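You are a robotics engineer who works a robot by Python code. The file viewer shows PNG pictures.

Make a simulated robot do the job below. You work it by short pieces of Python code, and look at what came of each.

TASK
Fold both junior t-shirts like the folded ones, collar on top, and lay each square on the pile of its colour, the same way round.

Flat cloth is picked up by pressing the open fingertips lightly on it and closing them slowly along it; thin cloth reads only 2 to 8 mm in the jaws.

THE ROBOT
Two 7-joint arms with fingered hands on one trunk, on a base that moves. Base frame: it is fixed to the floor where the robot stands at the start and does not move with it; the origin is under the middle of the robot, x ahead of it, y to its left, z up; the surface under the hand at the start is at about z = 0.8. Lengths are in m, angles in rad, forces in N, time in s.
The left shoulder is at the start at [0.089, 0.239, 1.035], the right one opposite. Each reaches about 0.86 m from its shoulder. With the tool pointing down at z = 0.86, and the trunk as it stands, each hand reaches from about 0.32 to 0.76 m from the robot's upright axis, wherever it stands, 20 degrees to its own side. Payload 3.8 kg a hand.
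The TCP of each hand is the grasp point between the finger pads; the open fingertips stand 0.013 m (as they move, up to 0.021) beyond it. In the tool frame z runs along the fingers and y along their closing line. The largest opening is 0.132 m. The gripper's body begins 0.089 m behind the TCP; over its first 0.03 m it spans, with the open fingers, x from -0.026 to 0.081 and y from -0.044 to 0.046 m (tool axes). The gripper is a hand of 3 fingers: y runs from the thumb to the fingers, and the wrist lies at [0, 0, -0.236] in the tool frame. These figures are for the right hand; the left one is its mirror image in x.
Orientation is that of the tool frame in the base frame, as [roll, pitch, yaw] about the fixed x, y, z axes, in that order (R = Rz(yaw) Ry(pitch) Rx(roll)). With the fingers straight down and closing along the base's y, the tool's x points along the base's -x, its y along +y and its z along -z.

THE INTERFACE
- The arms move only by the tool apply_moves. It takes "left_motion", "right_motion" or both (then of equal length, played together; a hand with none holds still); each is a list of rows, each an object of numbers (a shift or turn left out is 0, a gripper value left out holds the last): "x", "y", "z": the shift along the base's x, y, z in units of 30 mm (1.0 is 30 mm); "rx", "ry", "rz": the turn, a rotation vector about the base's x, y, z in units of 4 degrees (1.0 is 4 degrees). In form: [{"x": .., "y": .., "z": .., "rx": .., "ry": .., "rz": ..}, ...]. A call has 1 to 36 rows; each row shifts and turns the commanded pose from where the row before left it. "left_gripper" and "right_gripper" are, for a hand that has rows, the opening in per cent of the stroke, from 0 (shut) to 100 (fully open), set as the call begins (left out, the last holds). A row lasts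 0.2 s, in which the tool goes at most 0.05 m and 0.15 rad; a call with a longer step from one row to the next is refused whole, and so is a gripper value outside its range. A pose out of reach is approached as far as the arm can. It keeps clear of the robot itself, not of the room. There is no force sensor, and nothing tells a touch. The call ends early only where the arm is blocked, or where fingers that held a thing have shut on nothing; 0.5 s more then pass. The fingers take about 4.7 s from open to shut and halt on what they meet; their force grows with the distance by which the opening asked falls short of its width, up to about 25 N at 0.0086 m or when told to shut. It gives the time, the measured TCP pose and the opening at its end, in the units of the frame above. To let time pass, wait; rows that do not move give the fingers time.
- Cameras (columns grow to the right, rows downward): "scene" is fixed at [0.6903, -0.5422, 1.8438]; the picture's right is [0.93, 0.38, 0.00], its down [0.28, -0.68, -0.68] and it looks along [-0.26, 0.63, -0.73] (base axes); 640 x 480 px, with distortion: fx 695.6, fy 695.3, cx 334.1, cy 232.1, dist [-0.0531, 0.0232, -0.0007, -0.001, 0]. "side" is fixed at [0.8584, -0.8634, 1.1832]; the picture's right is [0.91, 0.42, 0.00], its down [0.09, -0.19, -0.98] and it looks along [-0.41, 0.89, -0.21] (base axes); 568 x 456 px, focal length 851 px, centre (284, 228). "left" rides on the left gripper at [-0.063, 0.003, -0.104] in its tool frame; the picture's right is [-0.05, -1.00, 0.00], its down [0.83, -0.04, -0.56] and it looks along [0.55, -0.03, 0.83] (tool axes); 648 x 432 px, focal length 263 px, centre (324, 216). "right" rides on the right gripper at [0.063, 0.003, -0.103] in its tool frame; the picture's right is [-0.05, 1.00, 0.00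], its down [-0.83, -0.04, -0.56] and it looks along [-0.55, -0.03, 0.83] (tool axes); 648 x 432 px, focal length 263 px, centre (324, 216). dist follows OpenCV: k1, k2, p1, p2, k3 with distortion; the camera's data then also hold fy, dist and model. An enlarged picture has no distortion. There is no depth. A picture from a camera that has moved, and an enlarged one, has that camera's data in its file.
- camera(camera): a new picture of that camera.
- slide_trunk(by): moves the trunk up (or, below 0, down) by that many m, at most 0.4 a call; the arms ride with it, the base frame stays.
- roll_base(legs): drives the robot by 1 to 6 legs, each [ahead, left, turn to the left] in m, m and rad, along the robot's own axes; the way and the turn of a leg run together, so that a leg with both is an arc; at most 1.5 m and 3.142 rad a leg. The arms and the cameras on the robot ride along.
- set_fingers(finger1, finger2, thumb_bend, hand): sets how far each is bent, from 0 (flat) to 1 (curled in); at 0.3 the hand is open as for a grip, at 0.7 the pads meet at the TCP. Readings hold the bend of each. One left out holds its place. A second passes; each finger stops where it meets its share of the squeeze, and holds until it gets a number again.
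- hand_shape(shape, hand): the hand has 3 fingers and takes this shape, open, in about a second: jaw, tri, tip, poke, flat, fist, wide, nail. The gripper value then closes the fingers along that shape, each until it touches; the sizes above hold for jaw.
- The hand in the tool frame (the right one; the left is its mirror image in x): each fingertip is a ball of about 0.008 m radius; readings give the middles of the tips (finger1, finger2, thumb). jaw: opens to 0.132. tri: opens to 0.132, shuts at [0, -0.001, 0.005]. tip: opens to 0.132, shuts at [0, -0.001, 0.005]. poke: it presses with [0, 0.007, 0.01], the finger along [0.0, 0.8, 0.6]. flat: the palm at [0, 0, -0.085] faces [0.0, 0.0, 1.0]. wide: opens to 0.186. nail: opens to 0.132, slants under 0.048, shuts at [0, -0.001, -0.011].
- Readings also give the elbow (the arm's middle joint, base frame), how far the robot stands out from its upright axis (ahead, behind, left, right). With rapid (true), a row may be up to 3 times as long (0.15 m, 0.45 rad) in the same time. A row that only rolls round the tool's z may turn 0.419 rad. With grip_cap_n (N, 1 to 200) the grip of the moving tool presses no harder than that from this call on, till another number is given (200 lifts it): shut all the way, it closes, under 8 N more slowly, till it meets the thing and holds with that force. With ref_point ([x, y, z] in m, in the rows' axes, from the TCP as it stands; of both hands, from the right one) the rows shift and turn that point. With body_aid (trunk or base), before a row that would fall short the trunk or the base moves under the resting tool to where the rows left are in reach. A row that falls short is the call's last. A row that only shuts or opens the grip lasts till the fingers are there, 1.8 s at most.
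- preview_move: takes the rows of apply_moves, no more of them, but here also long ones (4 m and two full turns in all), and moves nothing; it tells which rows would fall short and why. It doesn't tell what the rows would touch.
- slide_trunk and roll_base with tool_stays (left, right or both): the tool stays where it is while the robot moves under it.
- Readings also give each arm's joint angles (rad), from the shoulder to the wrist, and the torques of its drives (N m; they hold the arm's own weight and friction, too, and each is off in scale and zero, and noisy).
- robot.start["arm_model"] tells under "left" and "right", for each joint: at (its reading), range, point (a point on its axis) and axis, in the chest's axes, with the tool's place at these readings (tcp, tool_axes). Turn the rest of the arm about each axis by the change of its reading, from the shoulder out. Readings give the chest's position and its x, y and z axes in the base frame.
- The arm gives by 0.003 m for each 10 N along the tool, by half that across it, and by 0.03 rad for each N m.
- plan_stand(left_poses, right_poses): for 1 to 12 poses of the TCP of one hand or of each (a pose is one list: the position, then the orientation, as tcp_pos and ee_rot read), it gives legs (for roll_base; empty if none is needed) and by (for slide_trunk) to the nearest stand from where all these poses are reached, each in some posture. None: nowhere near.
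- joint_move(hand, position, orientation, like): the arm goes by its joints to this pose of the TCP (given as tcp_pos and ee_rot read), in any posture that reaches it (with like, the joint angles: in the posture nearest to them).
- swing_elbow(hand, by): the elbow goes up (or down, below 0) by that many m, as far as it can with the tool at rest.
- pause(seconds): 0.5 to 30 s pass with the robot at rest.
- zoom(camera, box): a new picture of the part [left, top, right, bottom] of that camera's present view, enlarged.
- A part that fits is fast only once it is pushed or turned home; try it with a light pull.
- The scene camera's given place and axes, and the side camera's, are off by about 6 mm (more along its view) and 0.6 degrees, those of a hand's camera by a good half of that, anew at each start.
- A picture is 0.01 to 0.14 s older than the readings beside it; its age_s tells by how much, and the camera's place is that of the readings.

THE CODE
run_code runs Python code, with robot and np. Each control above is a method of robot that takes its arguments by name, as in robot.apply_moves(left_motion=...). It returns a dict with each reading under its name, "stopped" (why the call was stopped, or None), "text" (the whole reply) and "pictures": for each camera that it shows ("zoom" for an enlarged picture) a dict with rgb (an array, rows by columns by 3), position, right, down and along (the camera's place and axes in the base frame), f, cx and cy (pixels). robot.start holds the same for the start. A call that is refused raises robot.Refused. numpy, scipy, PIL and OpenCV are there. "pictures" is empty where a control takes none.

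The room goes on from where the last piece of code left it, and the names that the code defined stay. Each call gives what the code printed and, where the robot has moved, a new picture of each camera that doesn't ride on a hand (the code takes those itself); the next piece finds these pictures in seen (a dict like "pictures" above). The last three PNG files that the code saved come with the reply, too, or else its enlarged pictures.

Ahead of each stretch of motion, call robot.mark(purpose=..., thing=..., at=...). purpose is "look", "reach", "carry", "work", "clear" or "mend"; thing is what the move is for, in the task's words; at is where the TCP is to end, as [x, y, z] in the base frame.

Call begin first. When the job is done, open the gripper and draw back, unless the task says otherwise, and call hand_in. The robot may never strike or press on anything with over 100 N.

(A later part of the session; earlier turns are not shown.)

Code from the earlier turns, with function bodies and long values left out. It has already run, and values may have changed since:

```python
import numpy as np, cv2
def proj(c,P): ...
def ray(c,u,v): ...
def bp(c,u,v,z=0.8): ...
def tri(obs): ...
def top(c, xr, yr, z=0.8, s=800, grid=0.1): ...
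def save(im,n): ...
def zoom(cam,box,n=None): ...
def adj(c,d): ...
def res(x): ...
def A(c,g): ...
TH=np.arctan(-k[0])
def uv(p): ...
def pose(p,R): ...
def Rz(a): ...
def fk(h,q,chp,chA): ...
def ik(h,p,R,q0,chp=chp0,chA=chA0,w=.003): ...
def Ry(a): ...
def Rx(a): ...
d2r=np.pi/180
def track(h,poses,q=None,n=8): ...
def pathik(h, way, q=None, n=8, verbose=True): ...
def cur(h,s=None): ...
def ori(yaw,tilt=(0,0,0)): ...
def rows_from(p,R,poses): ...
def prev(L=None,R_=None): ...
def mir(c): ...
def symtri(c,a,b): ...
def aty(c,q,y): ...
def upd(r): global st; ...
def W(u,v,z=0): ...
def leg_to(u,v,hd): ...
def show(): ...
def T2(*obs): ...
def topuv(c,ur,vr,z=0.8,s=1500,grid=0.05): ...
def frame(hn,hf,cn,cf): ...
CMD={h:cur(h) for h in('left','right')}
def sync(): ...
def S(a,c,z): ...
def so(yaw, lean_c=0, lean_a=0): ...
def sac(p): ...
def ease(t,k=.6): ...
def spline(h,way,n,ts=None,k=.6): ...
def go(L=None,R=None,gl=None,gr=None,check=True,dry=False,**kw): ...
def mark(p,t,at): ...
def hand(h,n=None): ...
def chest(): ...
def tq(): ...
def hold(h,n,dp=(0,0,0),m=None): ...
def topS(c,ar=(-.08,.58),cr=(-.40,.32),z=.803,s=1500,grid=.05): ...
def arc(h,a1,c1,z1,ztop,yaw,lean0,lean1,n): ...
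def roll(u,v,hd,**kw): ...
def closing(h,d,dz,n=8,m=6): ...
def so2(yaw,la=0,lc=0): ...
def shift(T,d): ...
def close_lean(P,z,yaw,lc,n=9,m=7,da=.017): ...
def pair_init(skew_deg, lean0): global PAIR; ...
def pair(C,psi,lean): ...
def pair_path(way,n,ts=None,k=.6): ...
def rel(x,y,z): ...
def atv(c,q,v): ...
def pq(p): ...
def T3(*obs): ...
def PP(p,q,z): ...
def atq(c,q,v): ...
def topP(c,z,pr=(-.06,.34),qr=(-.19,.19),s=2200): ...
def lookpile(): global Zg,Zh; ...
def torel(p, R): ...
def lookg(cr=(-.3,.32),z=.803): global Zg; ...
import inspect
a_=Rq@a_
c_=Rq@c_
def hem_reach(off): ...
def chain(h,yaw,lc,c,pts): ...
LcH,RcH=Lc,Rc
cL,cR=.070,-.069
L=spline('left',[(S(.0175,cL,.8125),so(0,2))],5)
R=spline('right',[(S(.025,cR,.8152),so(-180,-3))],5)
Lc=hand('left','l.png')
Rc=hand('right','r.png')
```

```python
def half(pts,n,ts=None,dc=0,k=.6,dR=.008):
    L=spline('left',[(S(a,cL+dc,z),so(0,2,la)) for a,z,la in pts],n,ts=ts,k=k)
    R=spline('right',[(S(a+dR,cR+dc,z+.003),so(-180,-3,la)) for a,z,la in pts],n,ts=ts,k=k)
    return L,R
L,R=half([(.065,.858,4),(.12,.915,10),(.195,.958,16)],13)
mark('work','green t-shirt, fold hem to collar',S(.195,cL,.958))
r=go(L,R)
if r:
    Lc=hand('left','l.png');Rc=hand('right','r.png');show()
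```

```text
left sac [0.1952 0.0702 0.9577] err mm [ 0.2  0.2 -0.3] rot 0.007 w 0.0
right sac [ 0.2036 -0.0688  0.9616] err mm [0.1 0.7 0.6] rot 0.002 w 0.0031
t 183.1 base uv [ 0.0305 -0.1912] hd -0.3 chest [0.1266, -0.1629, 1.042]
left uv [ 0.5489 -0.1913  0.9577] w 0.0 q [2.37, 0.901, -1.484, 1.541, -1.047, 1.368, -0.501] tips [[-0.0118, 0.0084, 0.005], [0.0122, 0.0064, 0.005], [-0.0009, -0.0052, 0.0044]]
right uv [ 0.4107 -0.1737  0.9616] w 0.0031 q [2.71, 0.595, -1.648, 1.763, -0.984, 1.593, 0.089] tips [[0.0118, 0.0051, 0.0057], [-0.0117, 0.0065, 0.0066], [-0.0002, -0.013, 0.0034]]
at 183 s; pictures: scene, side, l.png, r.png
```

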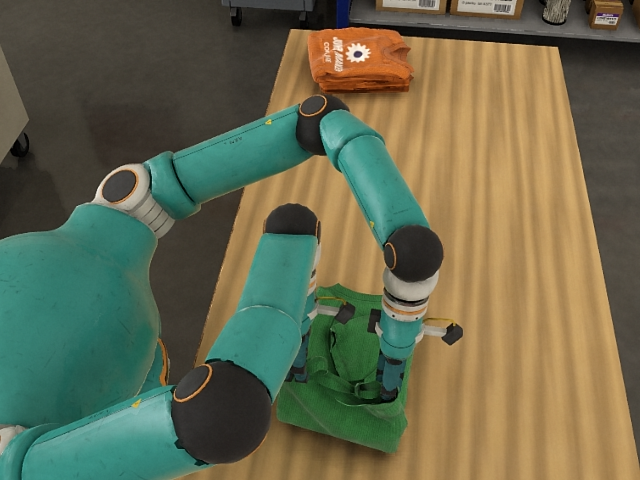

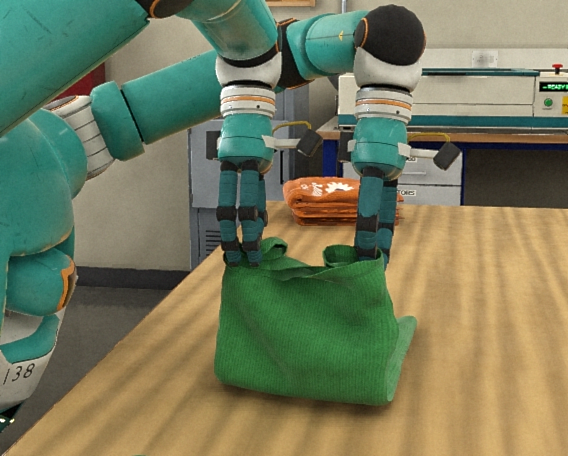

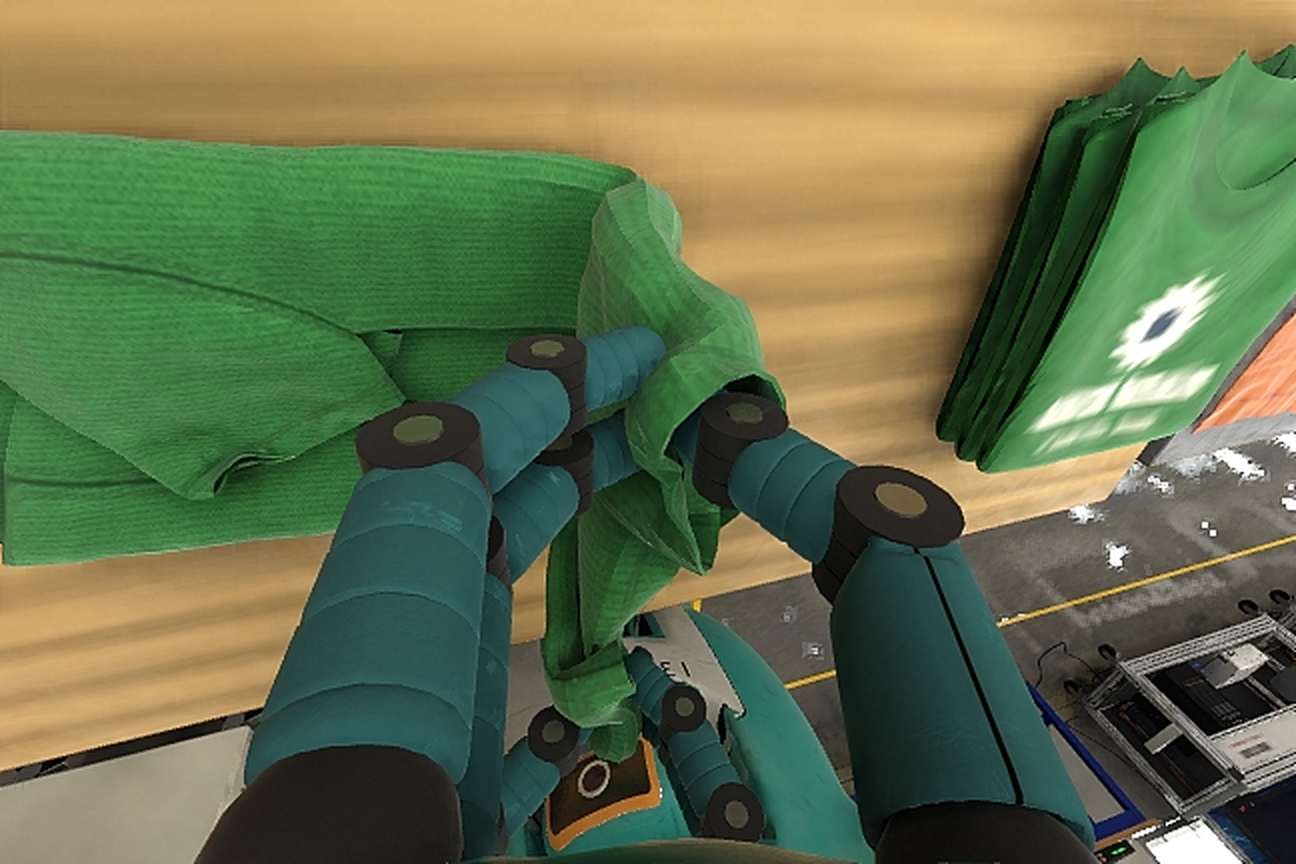

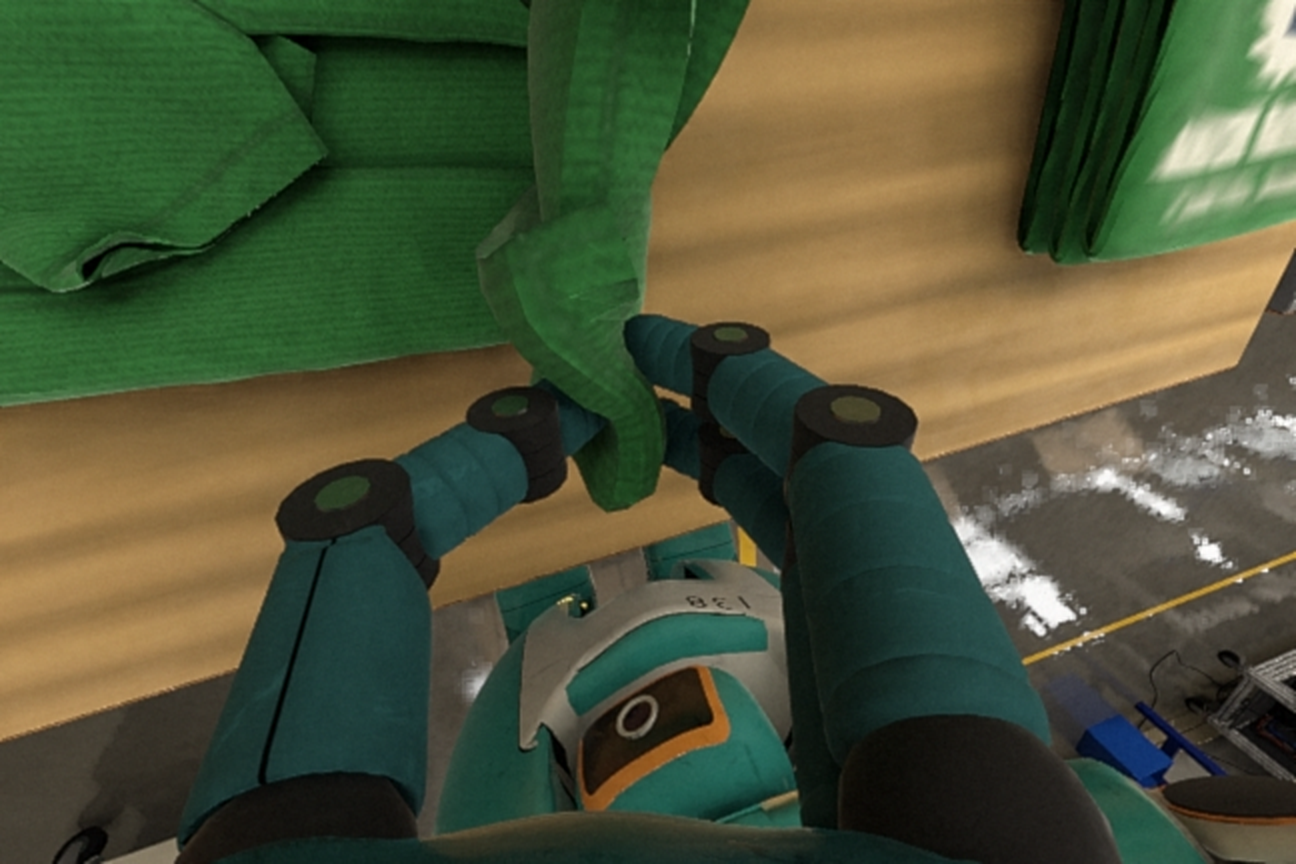

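```python
LcP1,RcP1=Lc,Rc
mark('work','green t-shirt, fold hem to collar',S(.315,cL,.958))
roll(.036,-.1912+.120,TH-.3*d2r)
print(sac(CMD['left'][0]),sac(CMD['right'][0]))
lookg((-.2,.2));Lc=hand('left','l.png');Rc=hand('right','r.png')
```

```text
t 185.0 base uv [ 0.0347 -0.069 ] hd -0.0 chest [0.0998, -0.0468, 1.0419]
left uv [ 0.5542 -0.0736  0.9573] w 0.0 q [2.368, 0.902, -1.482, 1.543, -1.047, 1.365, -0.503] tips [[-0.0118, 0.0084, 0.005], [0.0122, 0.0064, 0.005], [-0.0009, -0.0052, 0.0044]]
right uv [ 0.4162 -0.0555  0.9614] w 0.0031 q [2.71, 0.595, -1.648, 1.765, -0.984, 1.592, 0.089] tips [[0.0118, 0.0051, 0.0057], [-0.0117, 0.0065, 0.0066], [-0.0002, -0.013, 0.0034]]
[0.313  0.0678 0.9573] [ 0.322  -0.0711  0.9614]
at 186 s; pictures: scene, side, a.png, l.png, r.png
```

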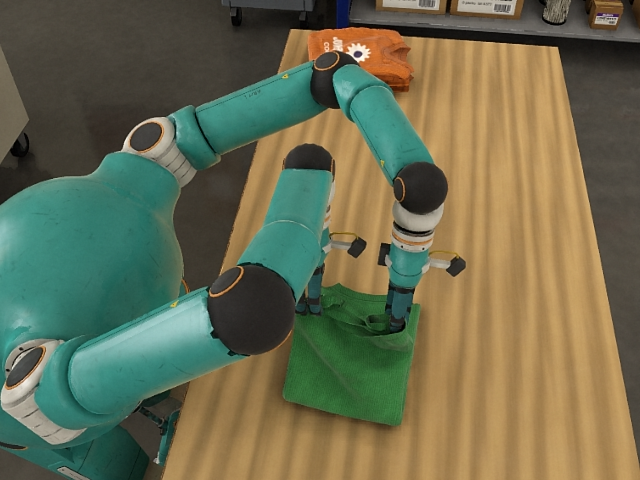

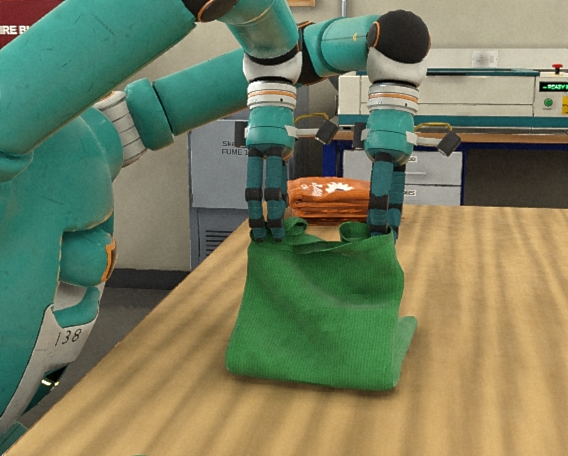

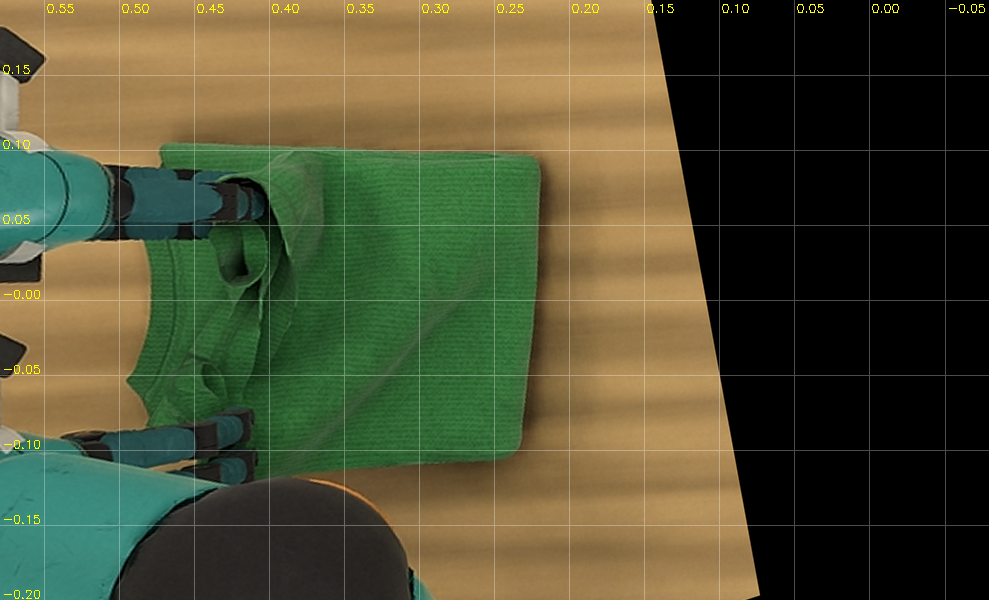

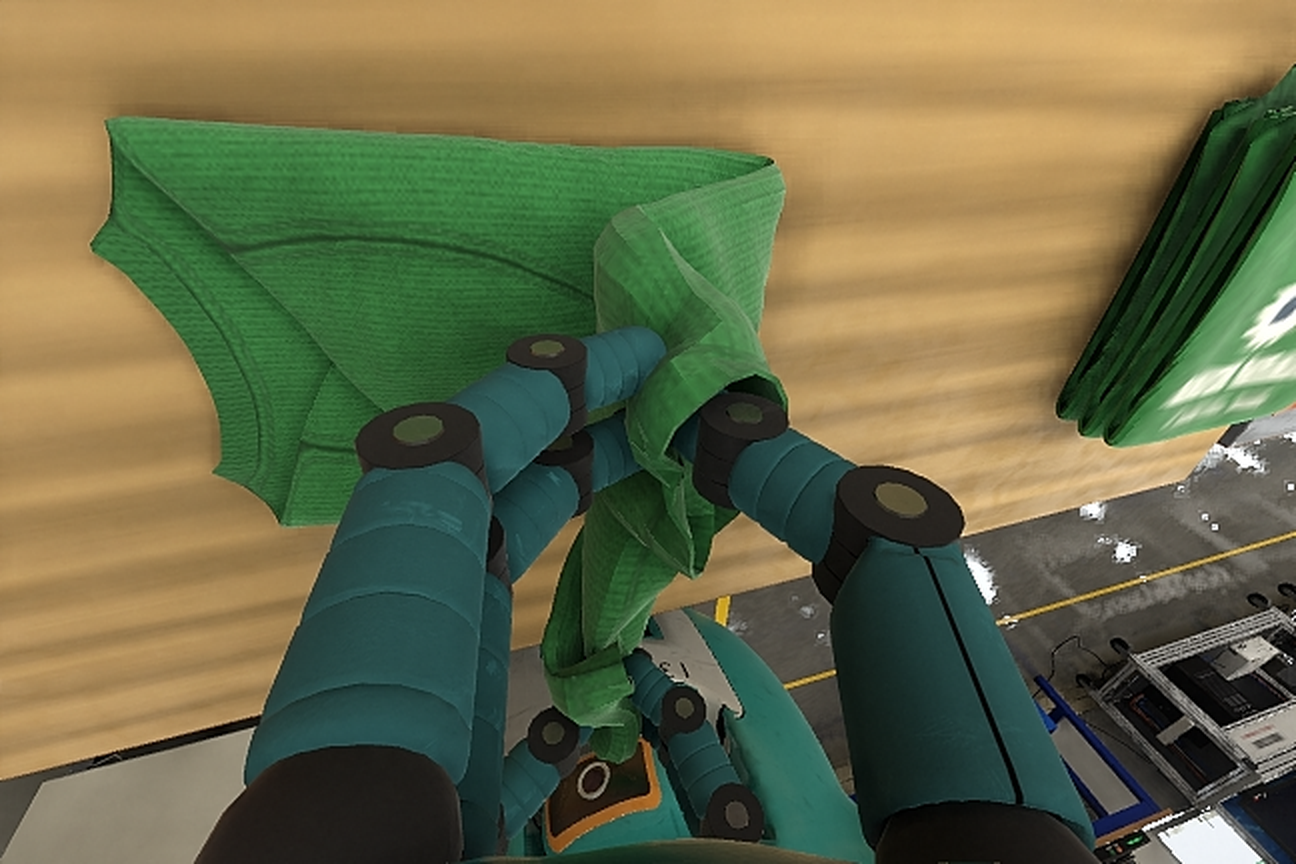

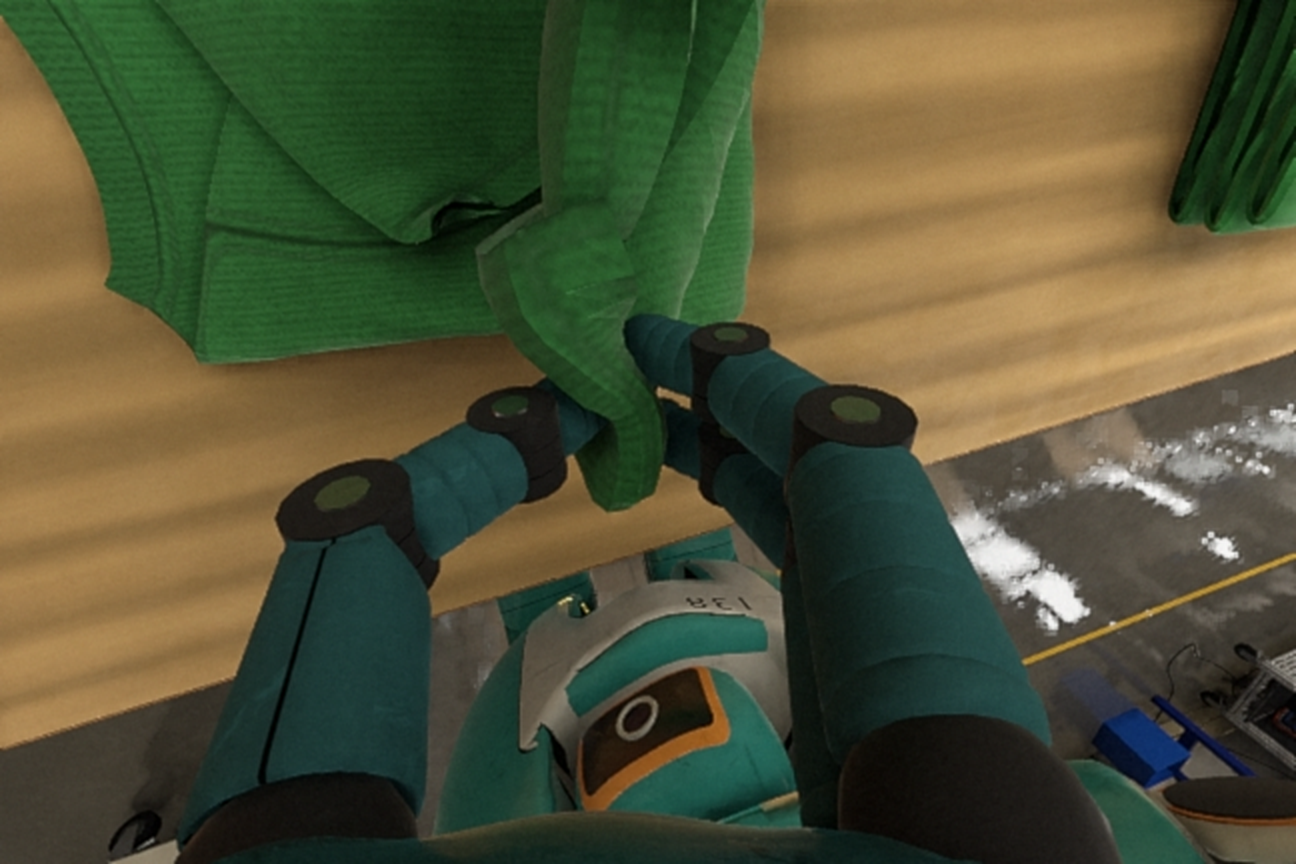

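```python
LcP2,RcP2=Lc,Rc
for n,c,p,z in [('L far sh',Lc,(108,122),.807),('L tipF',Lc,(91,247),.803),('L tipN',Lc,(214,473),.803),('L near sh',Lc,(280,524),.807),('L far mid',Lc,(500,143),.808),('L apexF',Lc,(783,180),.82),
 ('R near sh',Rc,(200,361),.807),('R tipN',Rc,(106,286),.803),('R near',Rc,(480,337),.808),('R apex',Rc,(750,290),.82),('R apex2',Rc,(763,20),.82)]:
    print(n,np.round(sac(bp(c,p[0]/2,p[1]/2,z)),4))
```

```text
L far sh [0.4638 0.1059 0.807 ]
L tipF [0.4895 0.0639 0.803 ]
L tipN [ 0.4904 -0.0476  0.803 ]
L near sh [ 0.4717 -0.084   0.807 ]
L far mid [0.336  0.1022 0.808 ]
L apexF [0.2131 0.0913 0.82  ]
R near sh [ 0.4829 -0.0901  0.807 ]
R tipN [ 0.5026 -0.0561  0.803 ]
R near [ 0.3667 -0.0975  0.808 ]
R apex [ 0.2313 -0.0901  0.82  ]
R apex2 [0.2299 0.0191 0.82  ]
at 186 s; pictures: none, as the robot has not moved
```

```python
L,R=half([(.355,.942,22),(.405,.897,31),(.449,.849,40)],13,dc=.007)
mark('work','green t-shirt, fold hem to collar',S(.449,cL+.007,.849))
r=go(L,R)
if r:
    lookg((-.2,.2));Lc=hand('left','l.png');Rc=hand('right','r.png');show()
```

```text
left sac [0.4499 0.0773 0.8492] err mm [0.1 0.9 0.2] rot 0.006 w 0.0
right sac [ 0.4578 -0.0617  0.8523] err mm [0.1 0.9 0.3] rot 0.005 w 0.0029
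t 188.8 base uv [ 0.0347 -0.0684] hd -0.0 chest [0.0998, -0.0456, 1.0423]
left uv [0.5726 0.0624 0.8492] w 0.0 q [1.855, 1.328, -1.365, 1.665, -0.852, 1.051, -1.1] tips [[-0.0118, 0.0084, 0.005], [0.0122, 0.0064, 0.005], [-0.0009, -0.0052, 0.0044]]
right uv [0.4344 0.0794 0.8523] w 0.0029 q [2.482, -0.346, -1.866, 0.513, -1.091, 2.018, -0.283] tips [[0.0118, 0.0051, 0.0057], [-0.0116, 0.0069, 0.0064], [0.0003, -0.0115, 0.0026]]
at 189 s; pictures: scene, side, a.png, l.png, r.png
```

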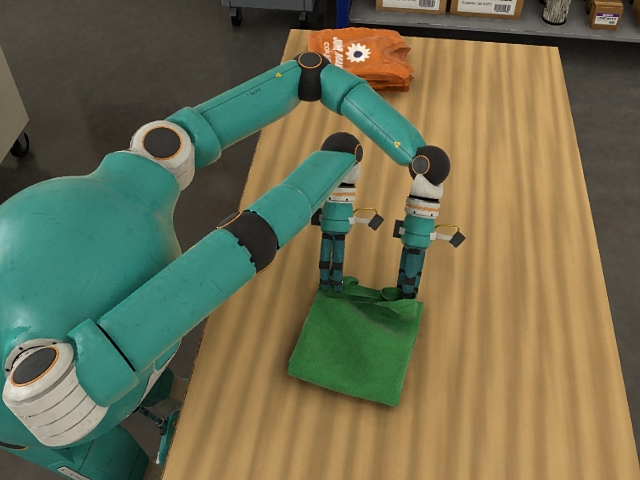

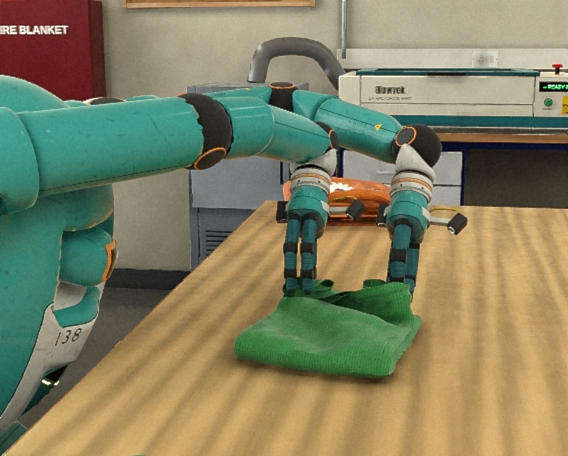

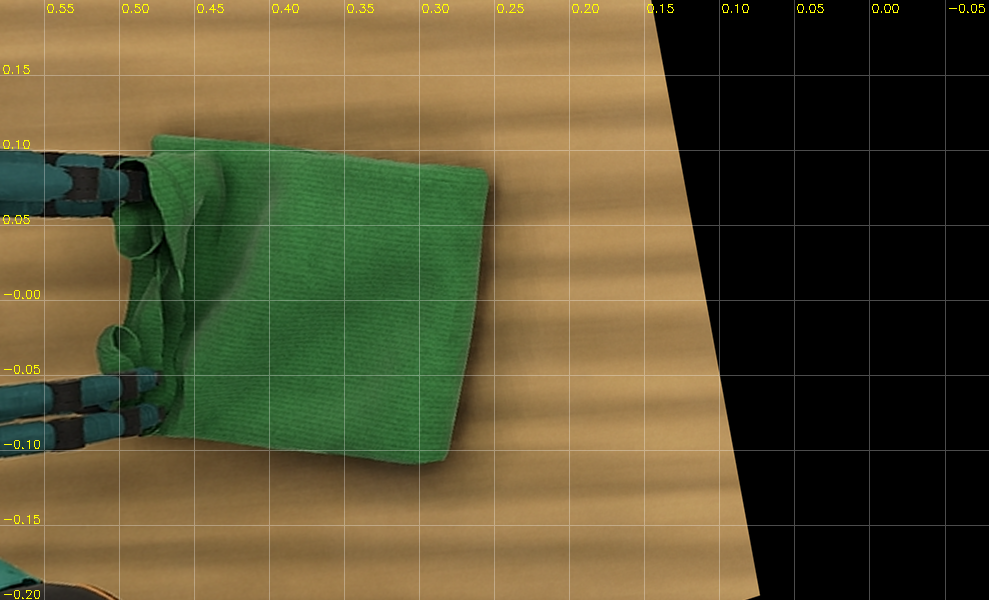

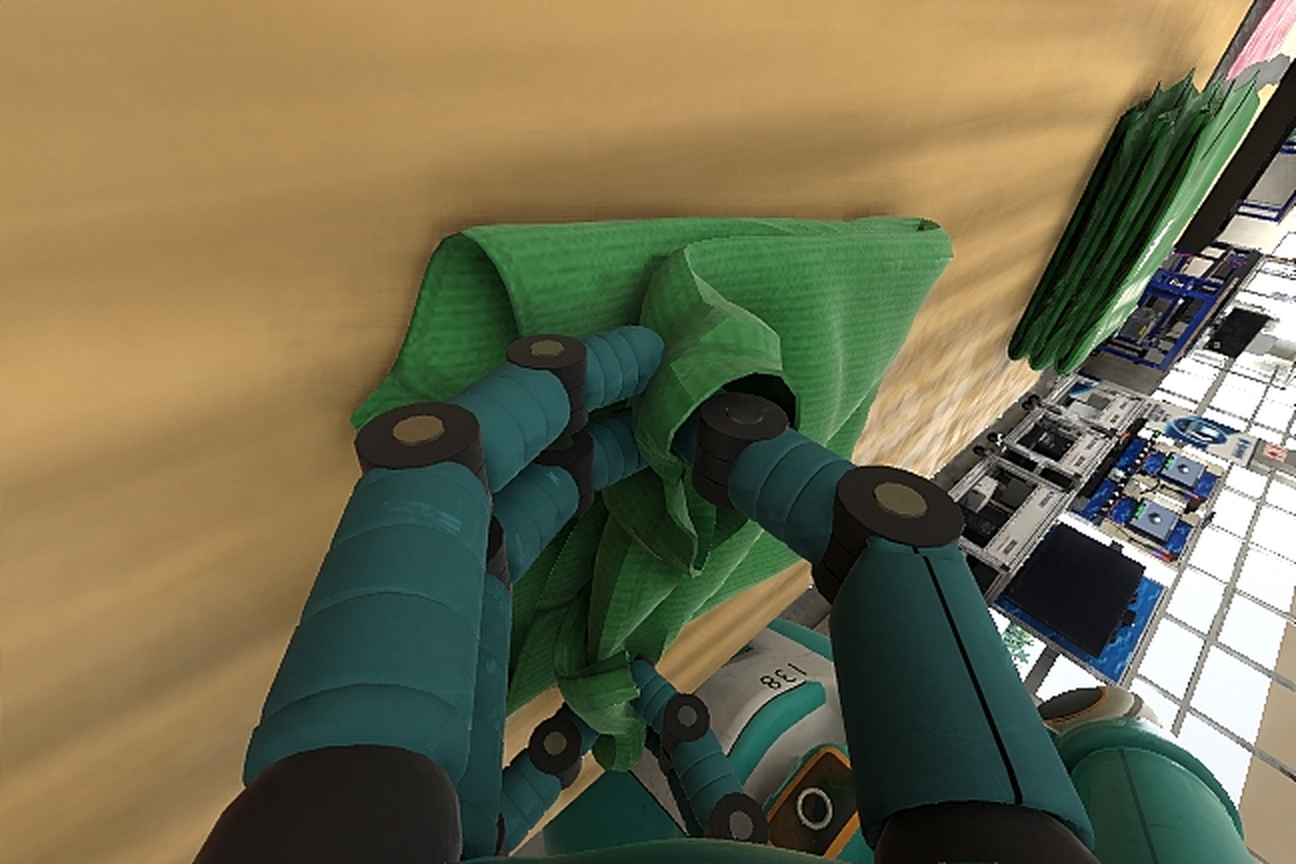

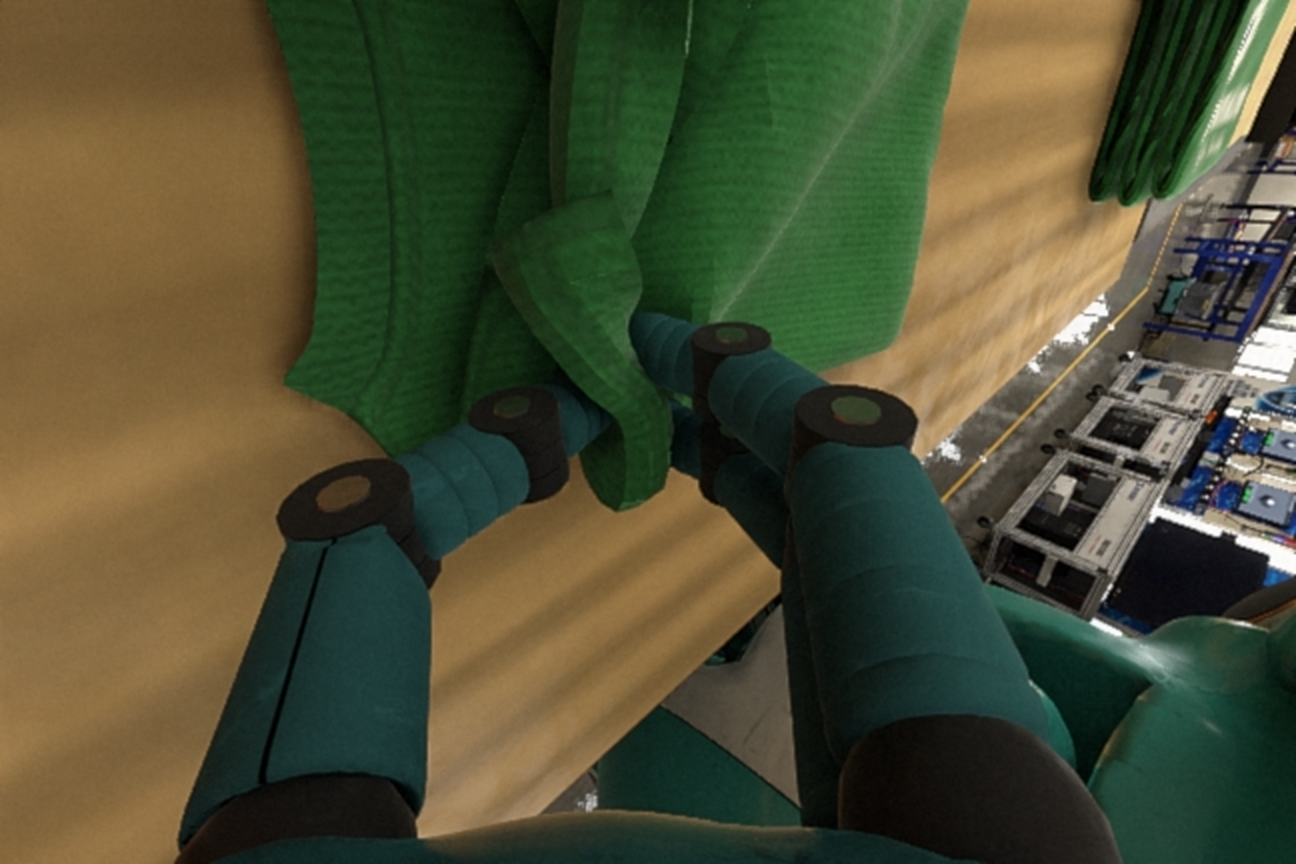

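```python
for n,c,p,z in [('L far sh',Lc,(450,237),.808),('L tipF',Lc,(352,420),.803),('L apexF',Lc,(950,245),.818),('L far mid',Lc,(700,219),.809),
 ('R tipN',Rc,(285,383),.803),('R collar',Rc,(314,220),.803),('R apexN',Rc,(895,340),.818),('R apex2',Rc,(965,20),.818),('R near',Rc,(810,373),.812)]:
    print(n,np.round(sac(bp(c,p[0]/2,p[1]/2,z)),4))
Zs=A(zoom('side',[210,250,450,400],'s.png'),'side')
Zg=A(zoom('scene',[270,260,450,420],'z.png'),'scene');save(topS(Zg,ar=(.18,.58),cr=(-.17,.17),z=.818,s=2400),'a.png')
```

```text
L far sh [0.4741 0.1097 0.808 ]
L tipF [0.5026 0.0699 0.803 ]
L apexF [0.2254 0.0756 0.818 ]
L far mid [0.398  0.1052 0.809 ]
R tipN [ 0.52   -0.0476  0.803 ]
R collar [ 0.5032 -0.0166  0.803 ]
R apexN [ 0.272  -0.1074  0.818 ]
R apex2 [0.2622 0.0212 0.818 ]
R near [ 0.3345 -0.106   0.812 ]
at 189 s; pictures: s.png, z.png, a.png
```

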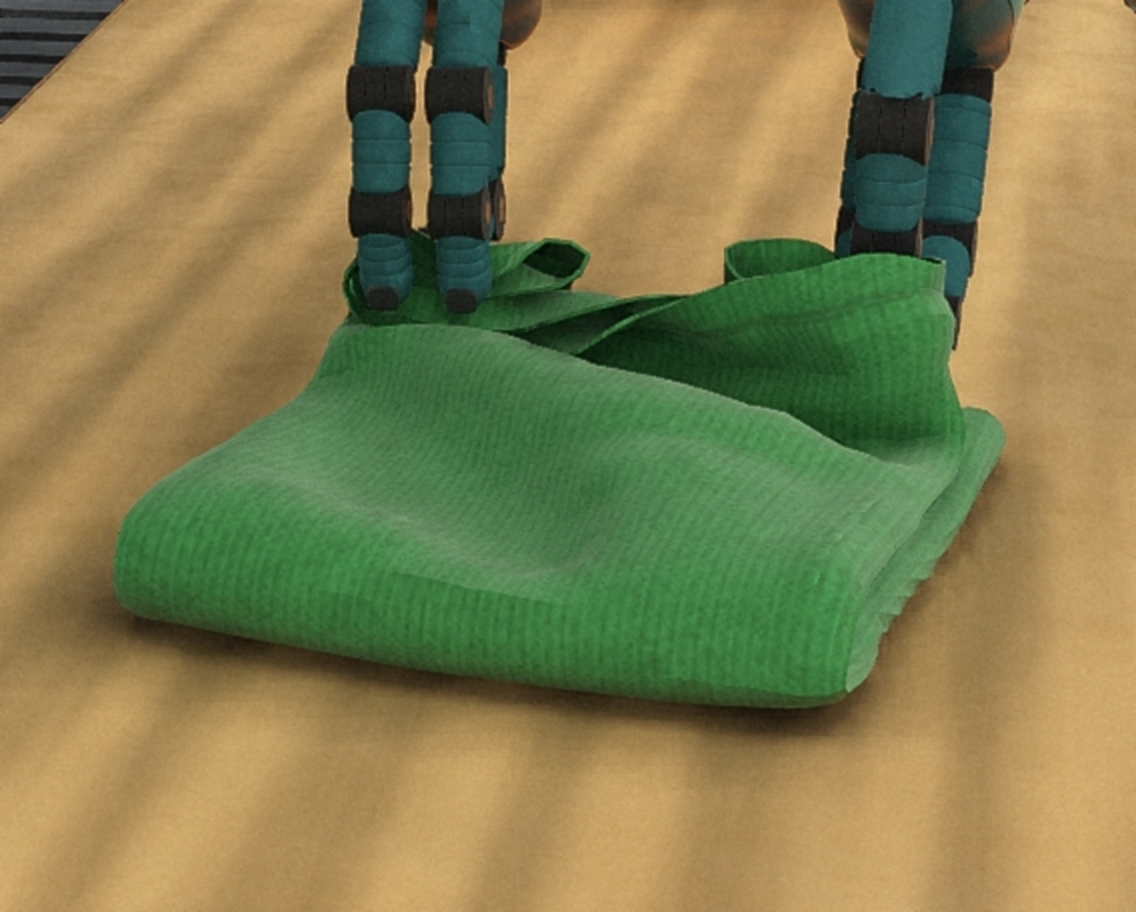

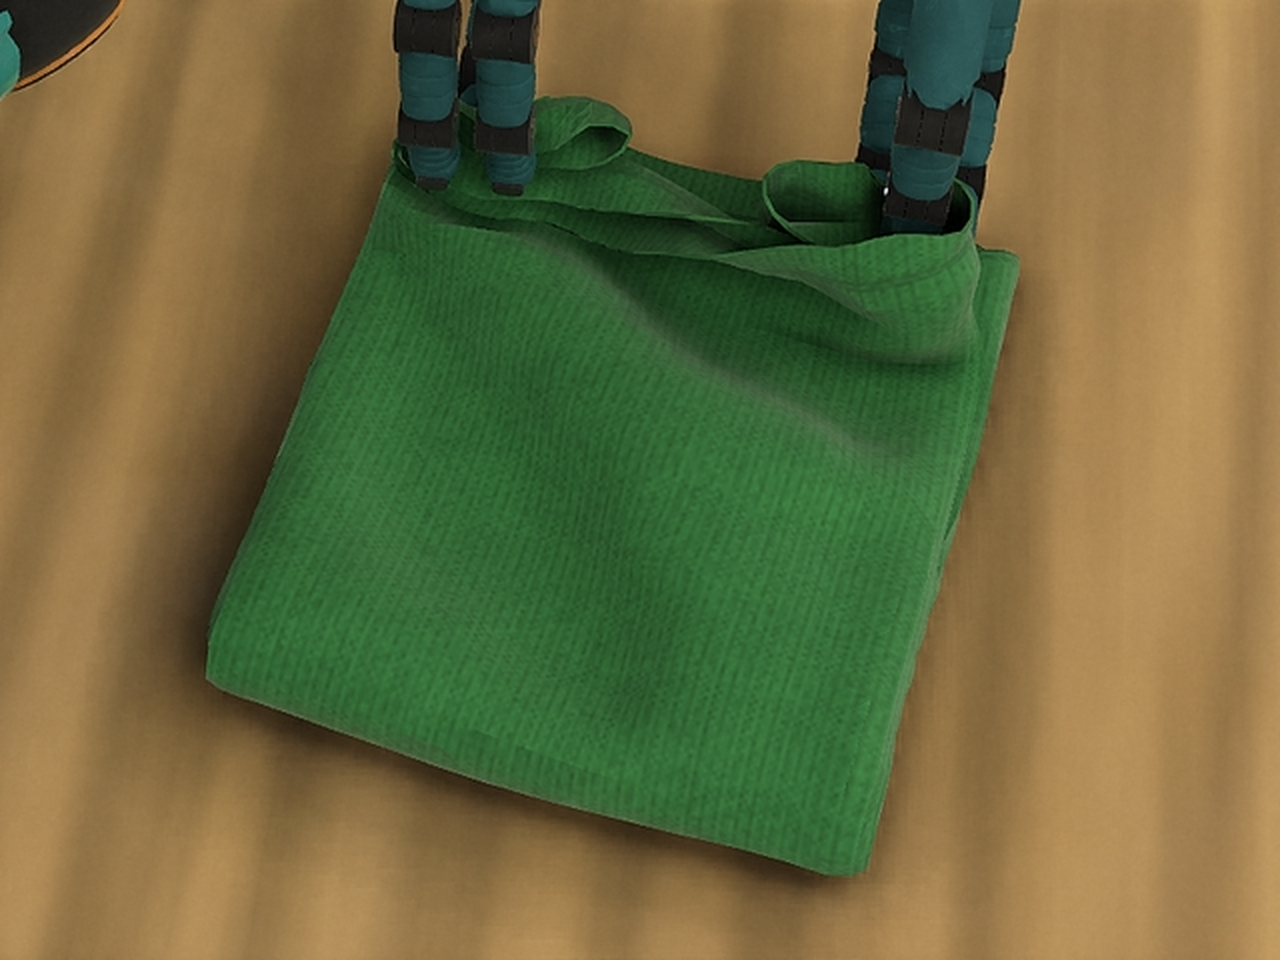

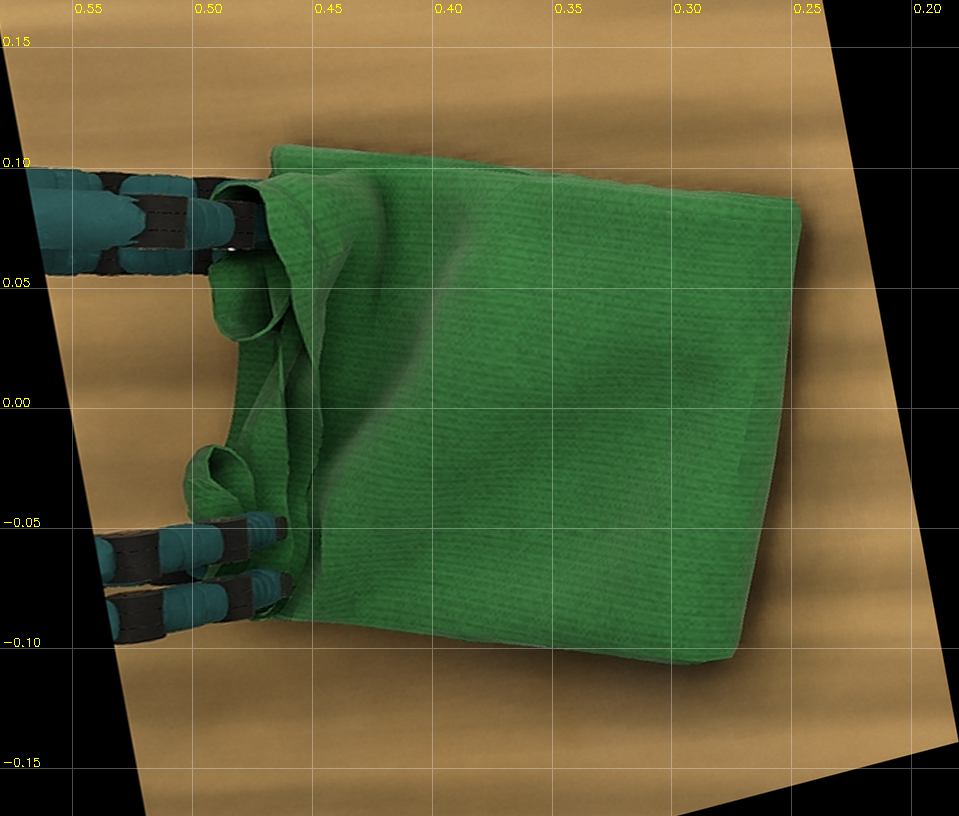

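```python
pts=[(.455,.855,30,.0077),(.475,.856,16,.010),(.508,.858,3,.013)]
ts=[.38,.68,1]
L=spline('left',[(S(a,cL+dc+.002,z),so(0,2,la)) for a,z,la,dc in pts],15,ts=ts)
R=spline('right',[(S(a+.008,cR+dc,z+.003),so(-180,-3,la)) for a,z,la,dc in pts],15,ts=ts)
mark('clear','green t-shirt, hem',S(.508,cL+.015,.858))
r=go(L,R,28,28)
if r:
    Zs=A(zoom('side',[210,250,450,400],'s.png'),'side')
    Lc=hand('left','l.png');Rc=hand('right','r.png');show()
    Zg=A(zoom('scene',[270,250,460,420]),'scene');save(topS(Zg,ar=(.18,.58),cr=(-.17,.17),z=.818,s=2400),'a.png')
```

```text
left sac [0.5096 0.0847 0.858 ] err mm [-0.6  1.5 -0. ] rot 0.005 w 0.0379
right sac [ 0.517  -0.0563  0.8609] err mm [-0.5  0.9 -0.1] rot 0.002 w 0.0377
t 192.8 base uv [ 0.0347 -0.0684] hd -0.0 chest [0.0999, -0.0453, 1.0415]
left uv [0.5839 0.1215 0.858 ] w 0.0379 q [2.169, 1.201, -1.56, 1.656, -1.278, 1.429, -0.738] tips [[-0.0121, 0.0267, 0.0049], [0.0118, 0.0263, 0.0052], [0.0001, -0.0277, 0.004]]
right uv [0.4436 0.1381 0.8609] w 0.0377 q [2.566, 0.098, -1.693, 1.189, -1.073, 1.347, 0.007] tips [[0.0122, 0.027, 0.005], [-0.0126, 0.0267, 0.0056], [0.0, -0.0282, 0.0033]]
at 193 s; pictures: scene, side, l.png, r.png, a.png
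```

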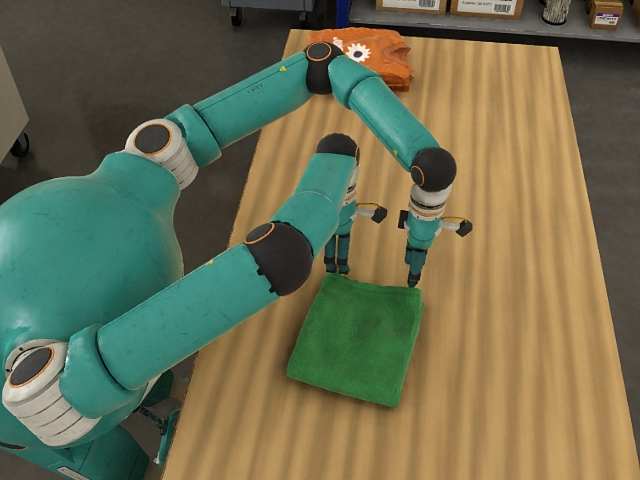

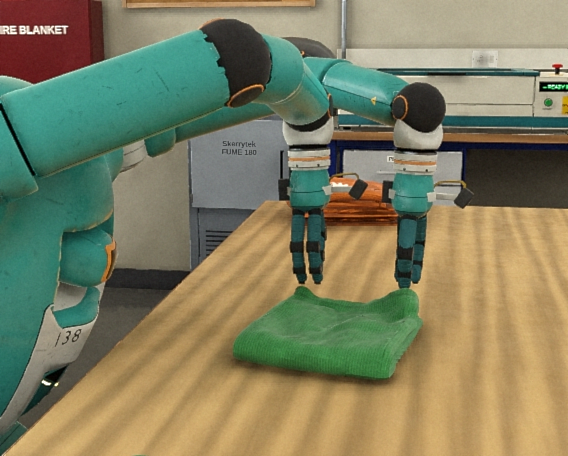

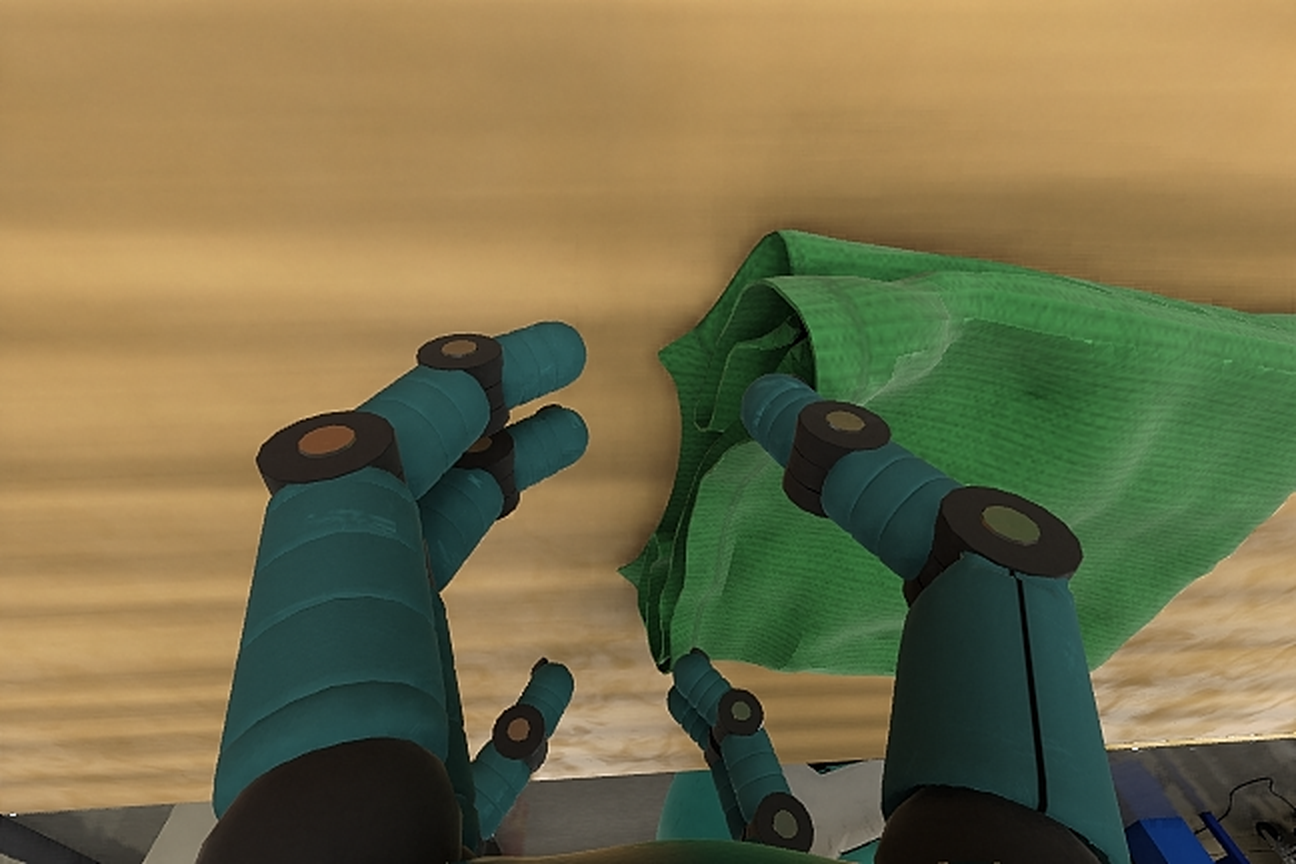

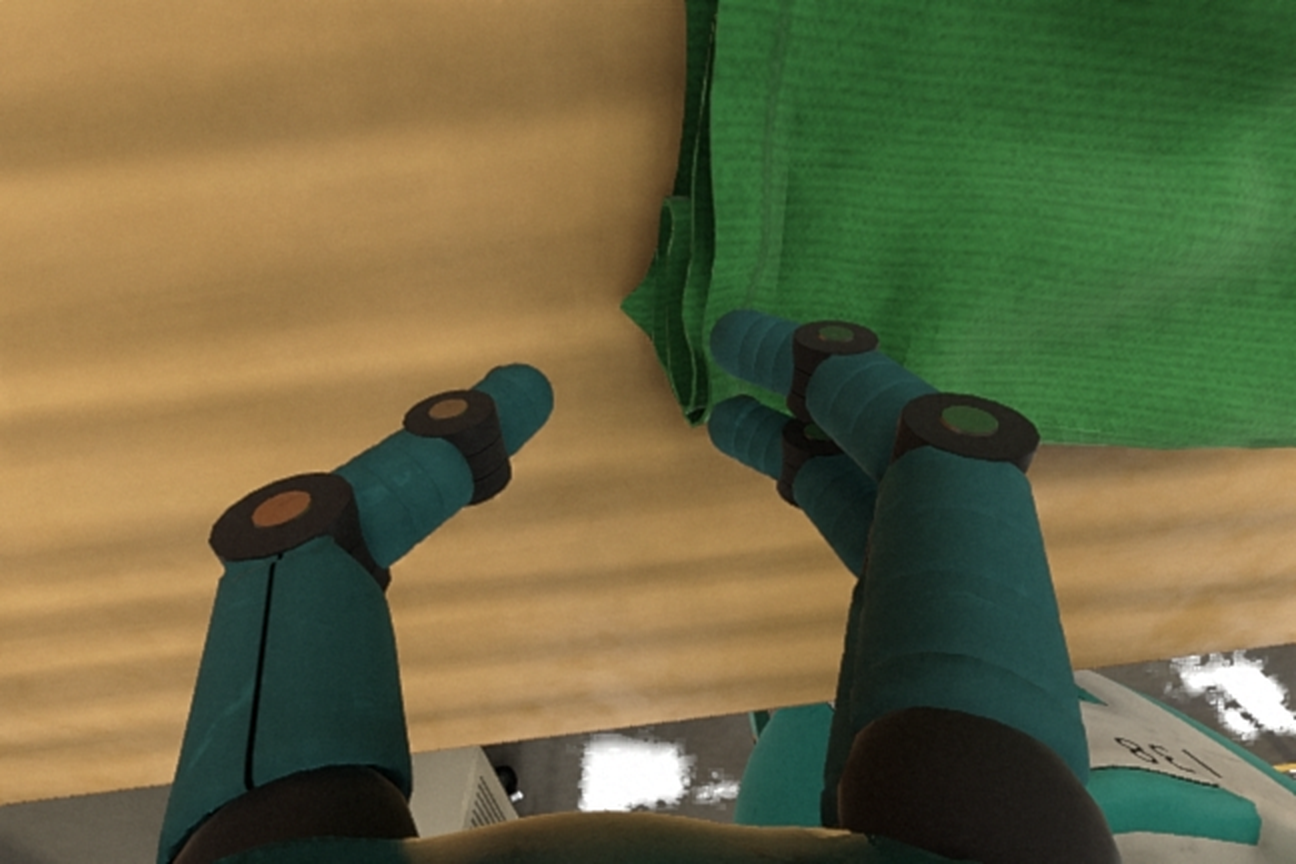

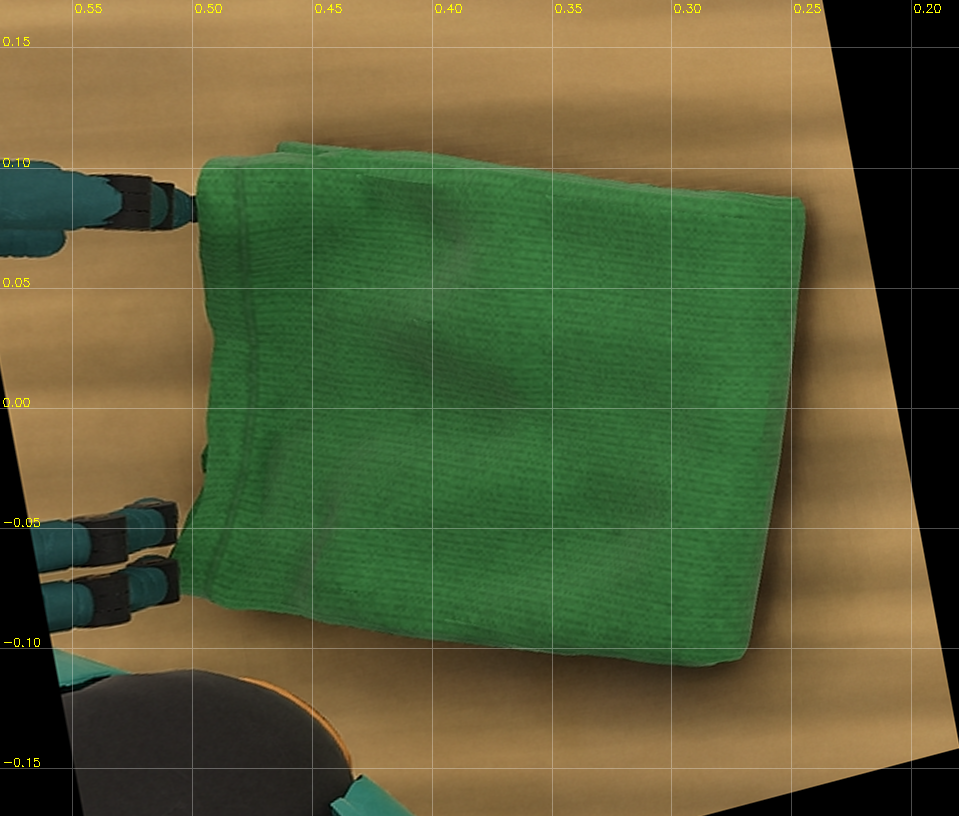

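```python
O=S(.256,-.009,0);Rq=Rz(-6.8*d2r);a_=Rq@a_;c_=Rq@c_
print('packet',uv(O),np.degrees(np.arctan2(c_[1],c_[0])-TH))
ims=[topuv(c,(.28,.68),(-.72,-.38),z=.856,s=1700) for c in (LcH,LcP1,RcP1)]
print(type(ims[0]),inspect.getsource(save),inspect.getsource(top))
for i,im in enumerate(ims): save(im,f'p{i}.png')
```

```text
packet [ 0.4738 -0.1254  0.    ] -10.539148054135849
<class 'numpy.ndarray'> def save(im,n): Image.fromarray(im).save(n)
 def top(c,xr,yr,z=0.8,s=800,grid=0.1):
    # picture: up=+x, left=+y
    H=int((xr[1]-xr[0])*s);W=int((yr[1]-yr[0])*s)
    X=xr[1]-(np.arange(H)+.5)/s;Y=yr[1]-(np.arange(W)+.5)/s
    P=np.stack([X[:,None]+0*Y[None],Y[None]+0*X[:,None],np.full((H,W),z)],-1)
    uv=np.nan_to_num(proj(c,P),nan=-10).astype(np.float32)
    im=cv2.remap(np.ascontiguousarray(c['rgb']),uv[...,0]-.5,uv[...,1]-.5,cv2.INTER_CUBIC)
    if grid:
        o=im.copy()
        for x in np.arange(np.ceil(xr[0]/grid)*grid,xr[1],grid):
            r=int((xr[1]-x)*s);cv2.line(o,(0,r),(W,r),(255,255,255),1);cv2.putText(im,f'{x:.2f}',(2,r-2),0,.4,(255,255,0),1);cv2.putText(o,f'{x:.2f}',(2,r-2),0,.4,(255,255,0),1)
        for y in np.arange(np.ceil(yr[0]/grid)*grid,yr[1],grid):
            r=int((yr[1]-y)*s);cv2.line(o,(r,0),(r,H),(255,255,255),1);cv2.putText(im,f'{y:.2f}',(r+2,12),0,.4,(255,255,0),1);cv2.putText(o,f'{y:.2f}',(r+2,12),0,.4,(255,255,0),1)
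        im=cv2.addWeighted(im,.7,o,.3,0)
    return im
at 193 s; pictures: p0.png, p1.png, p2.png
```

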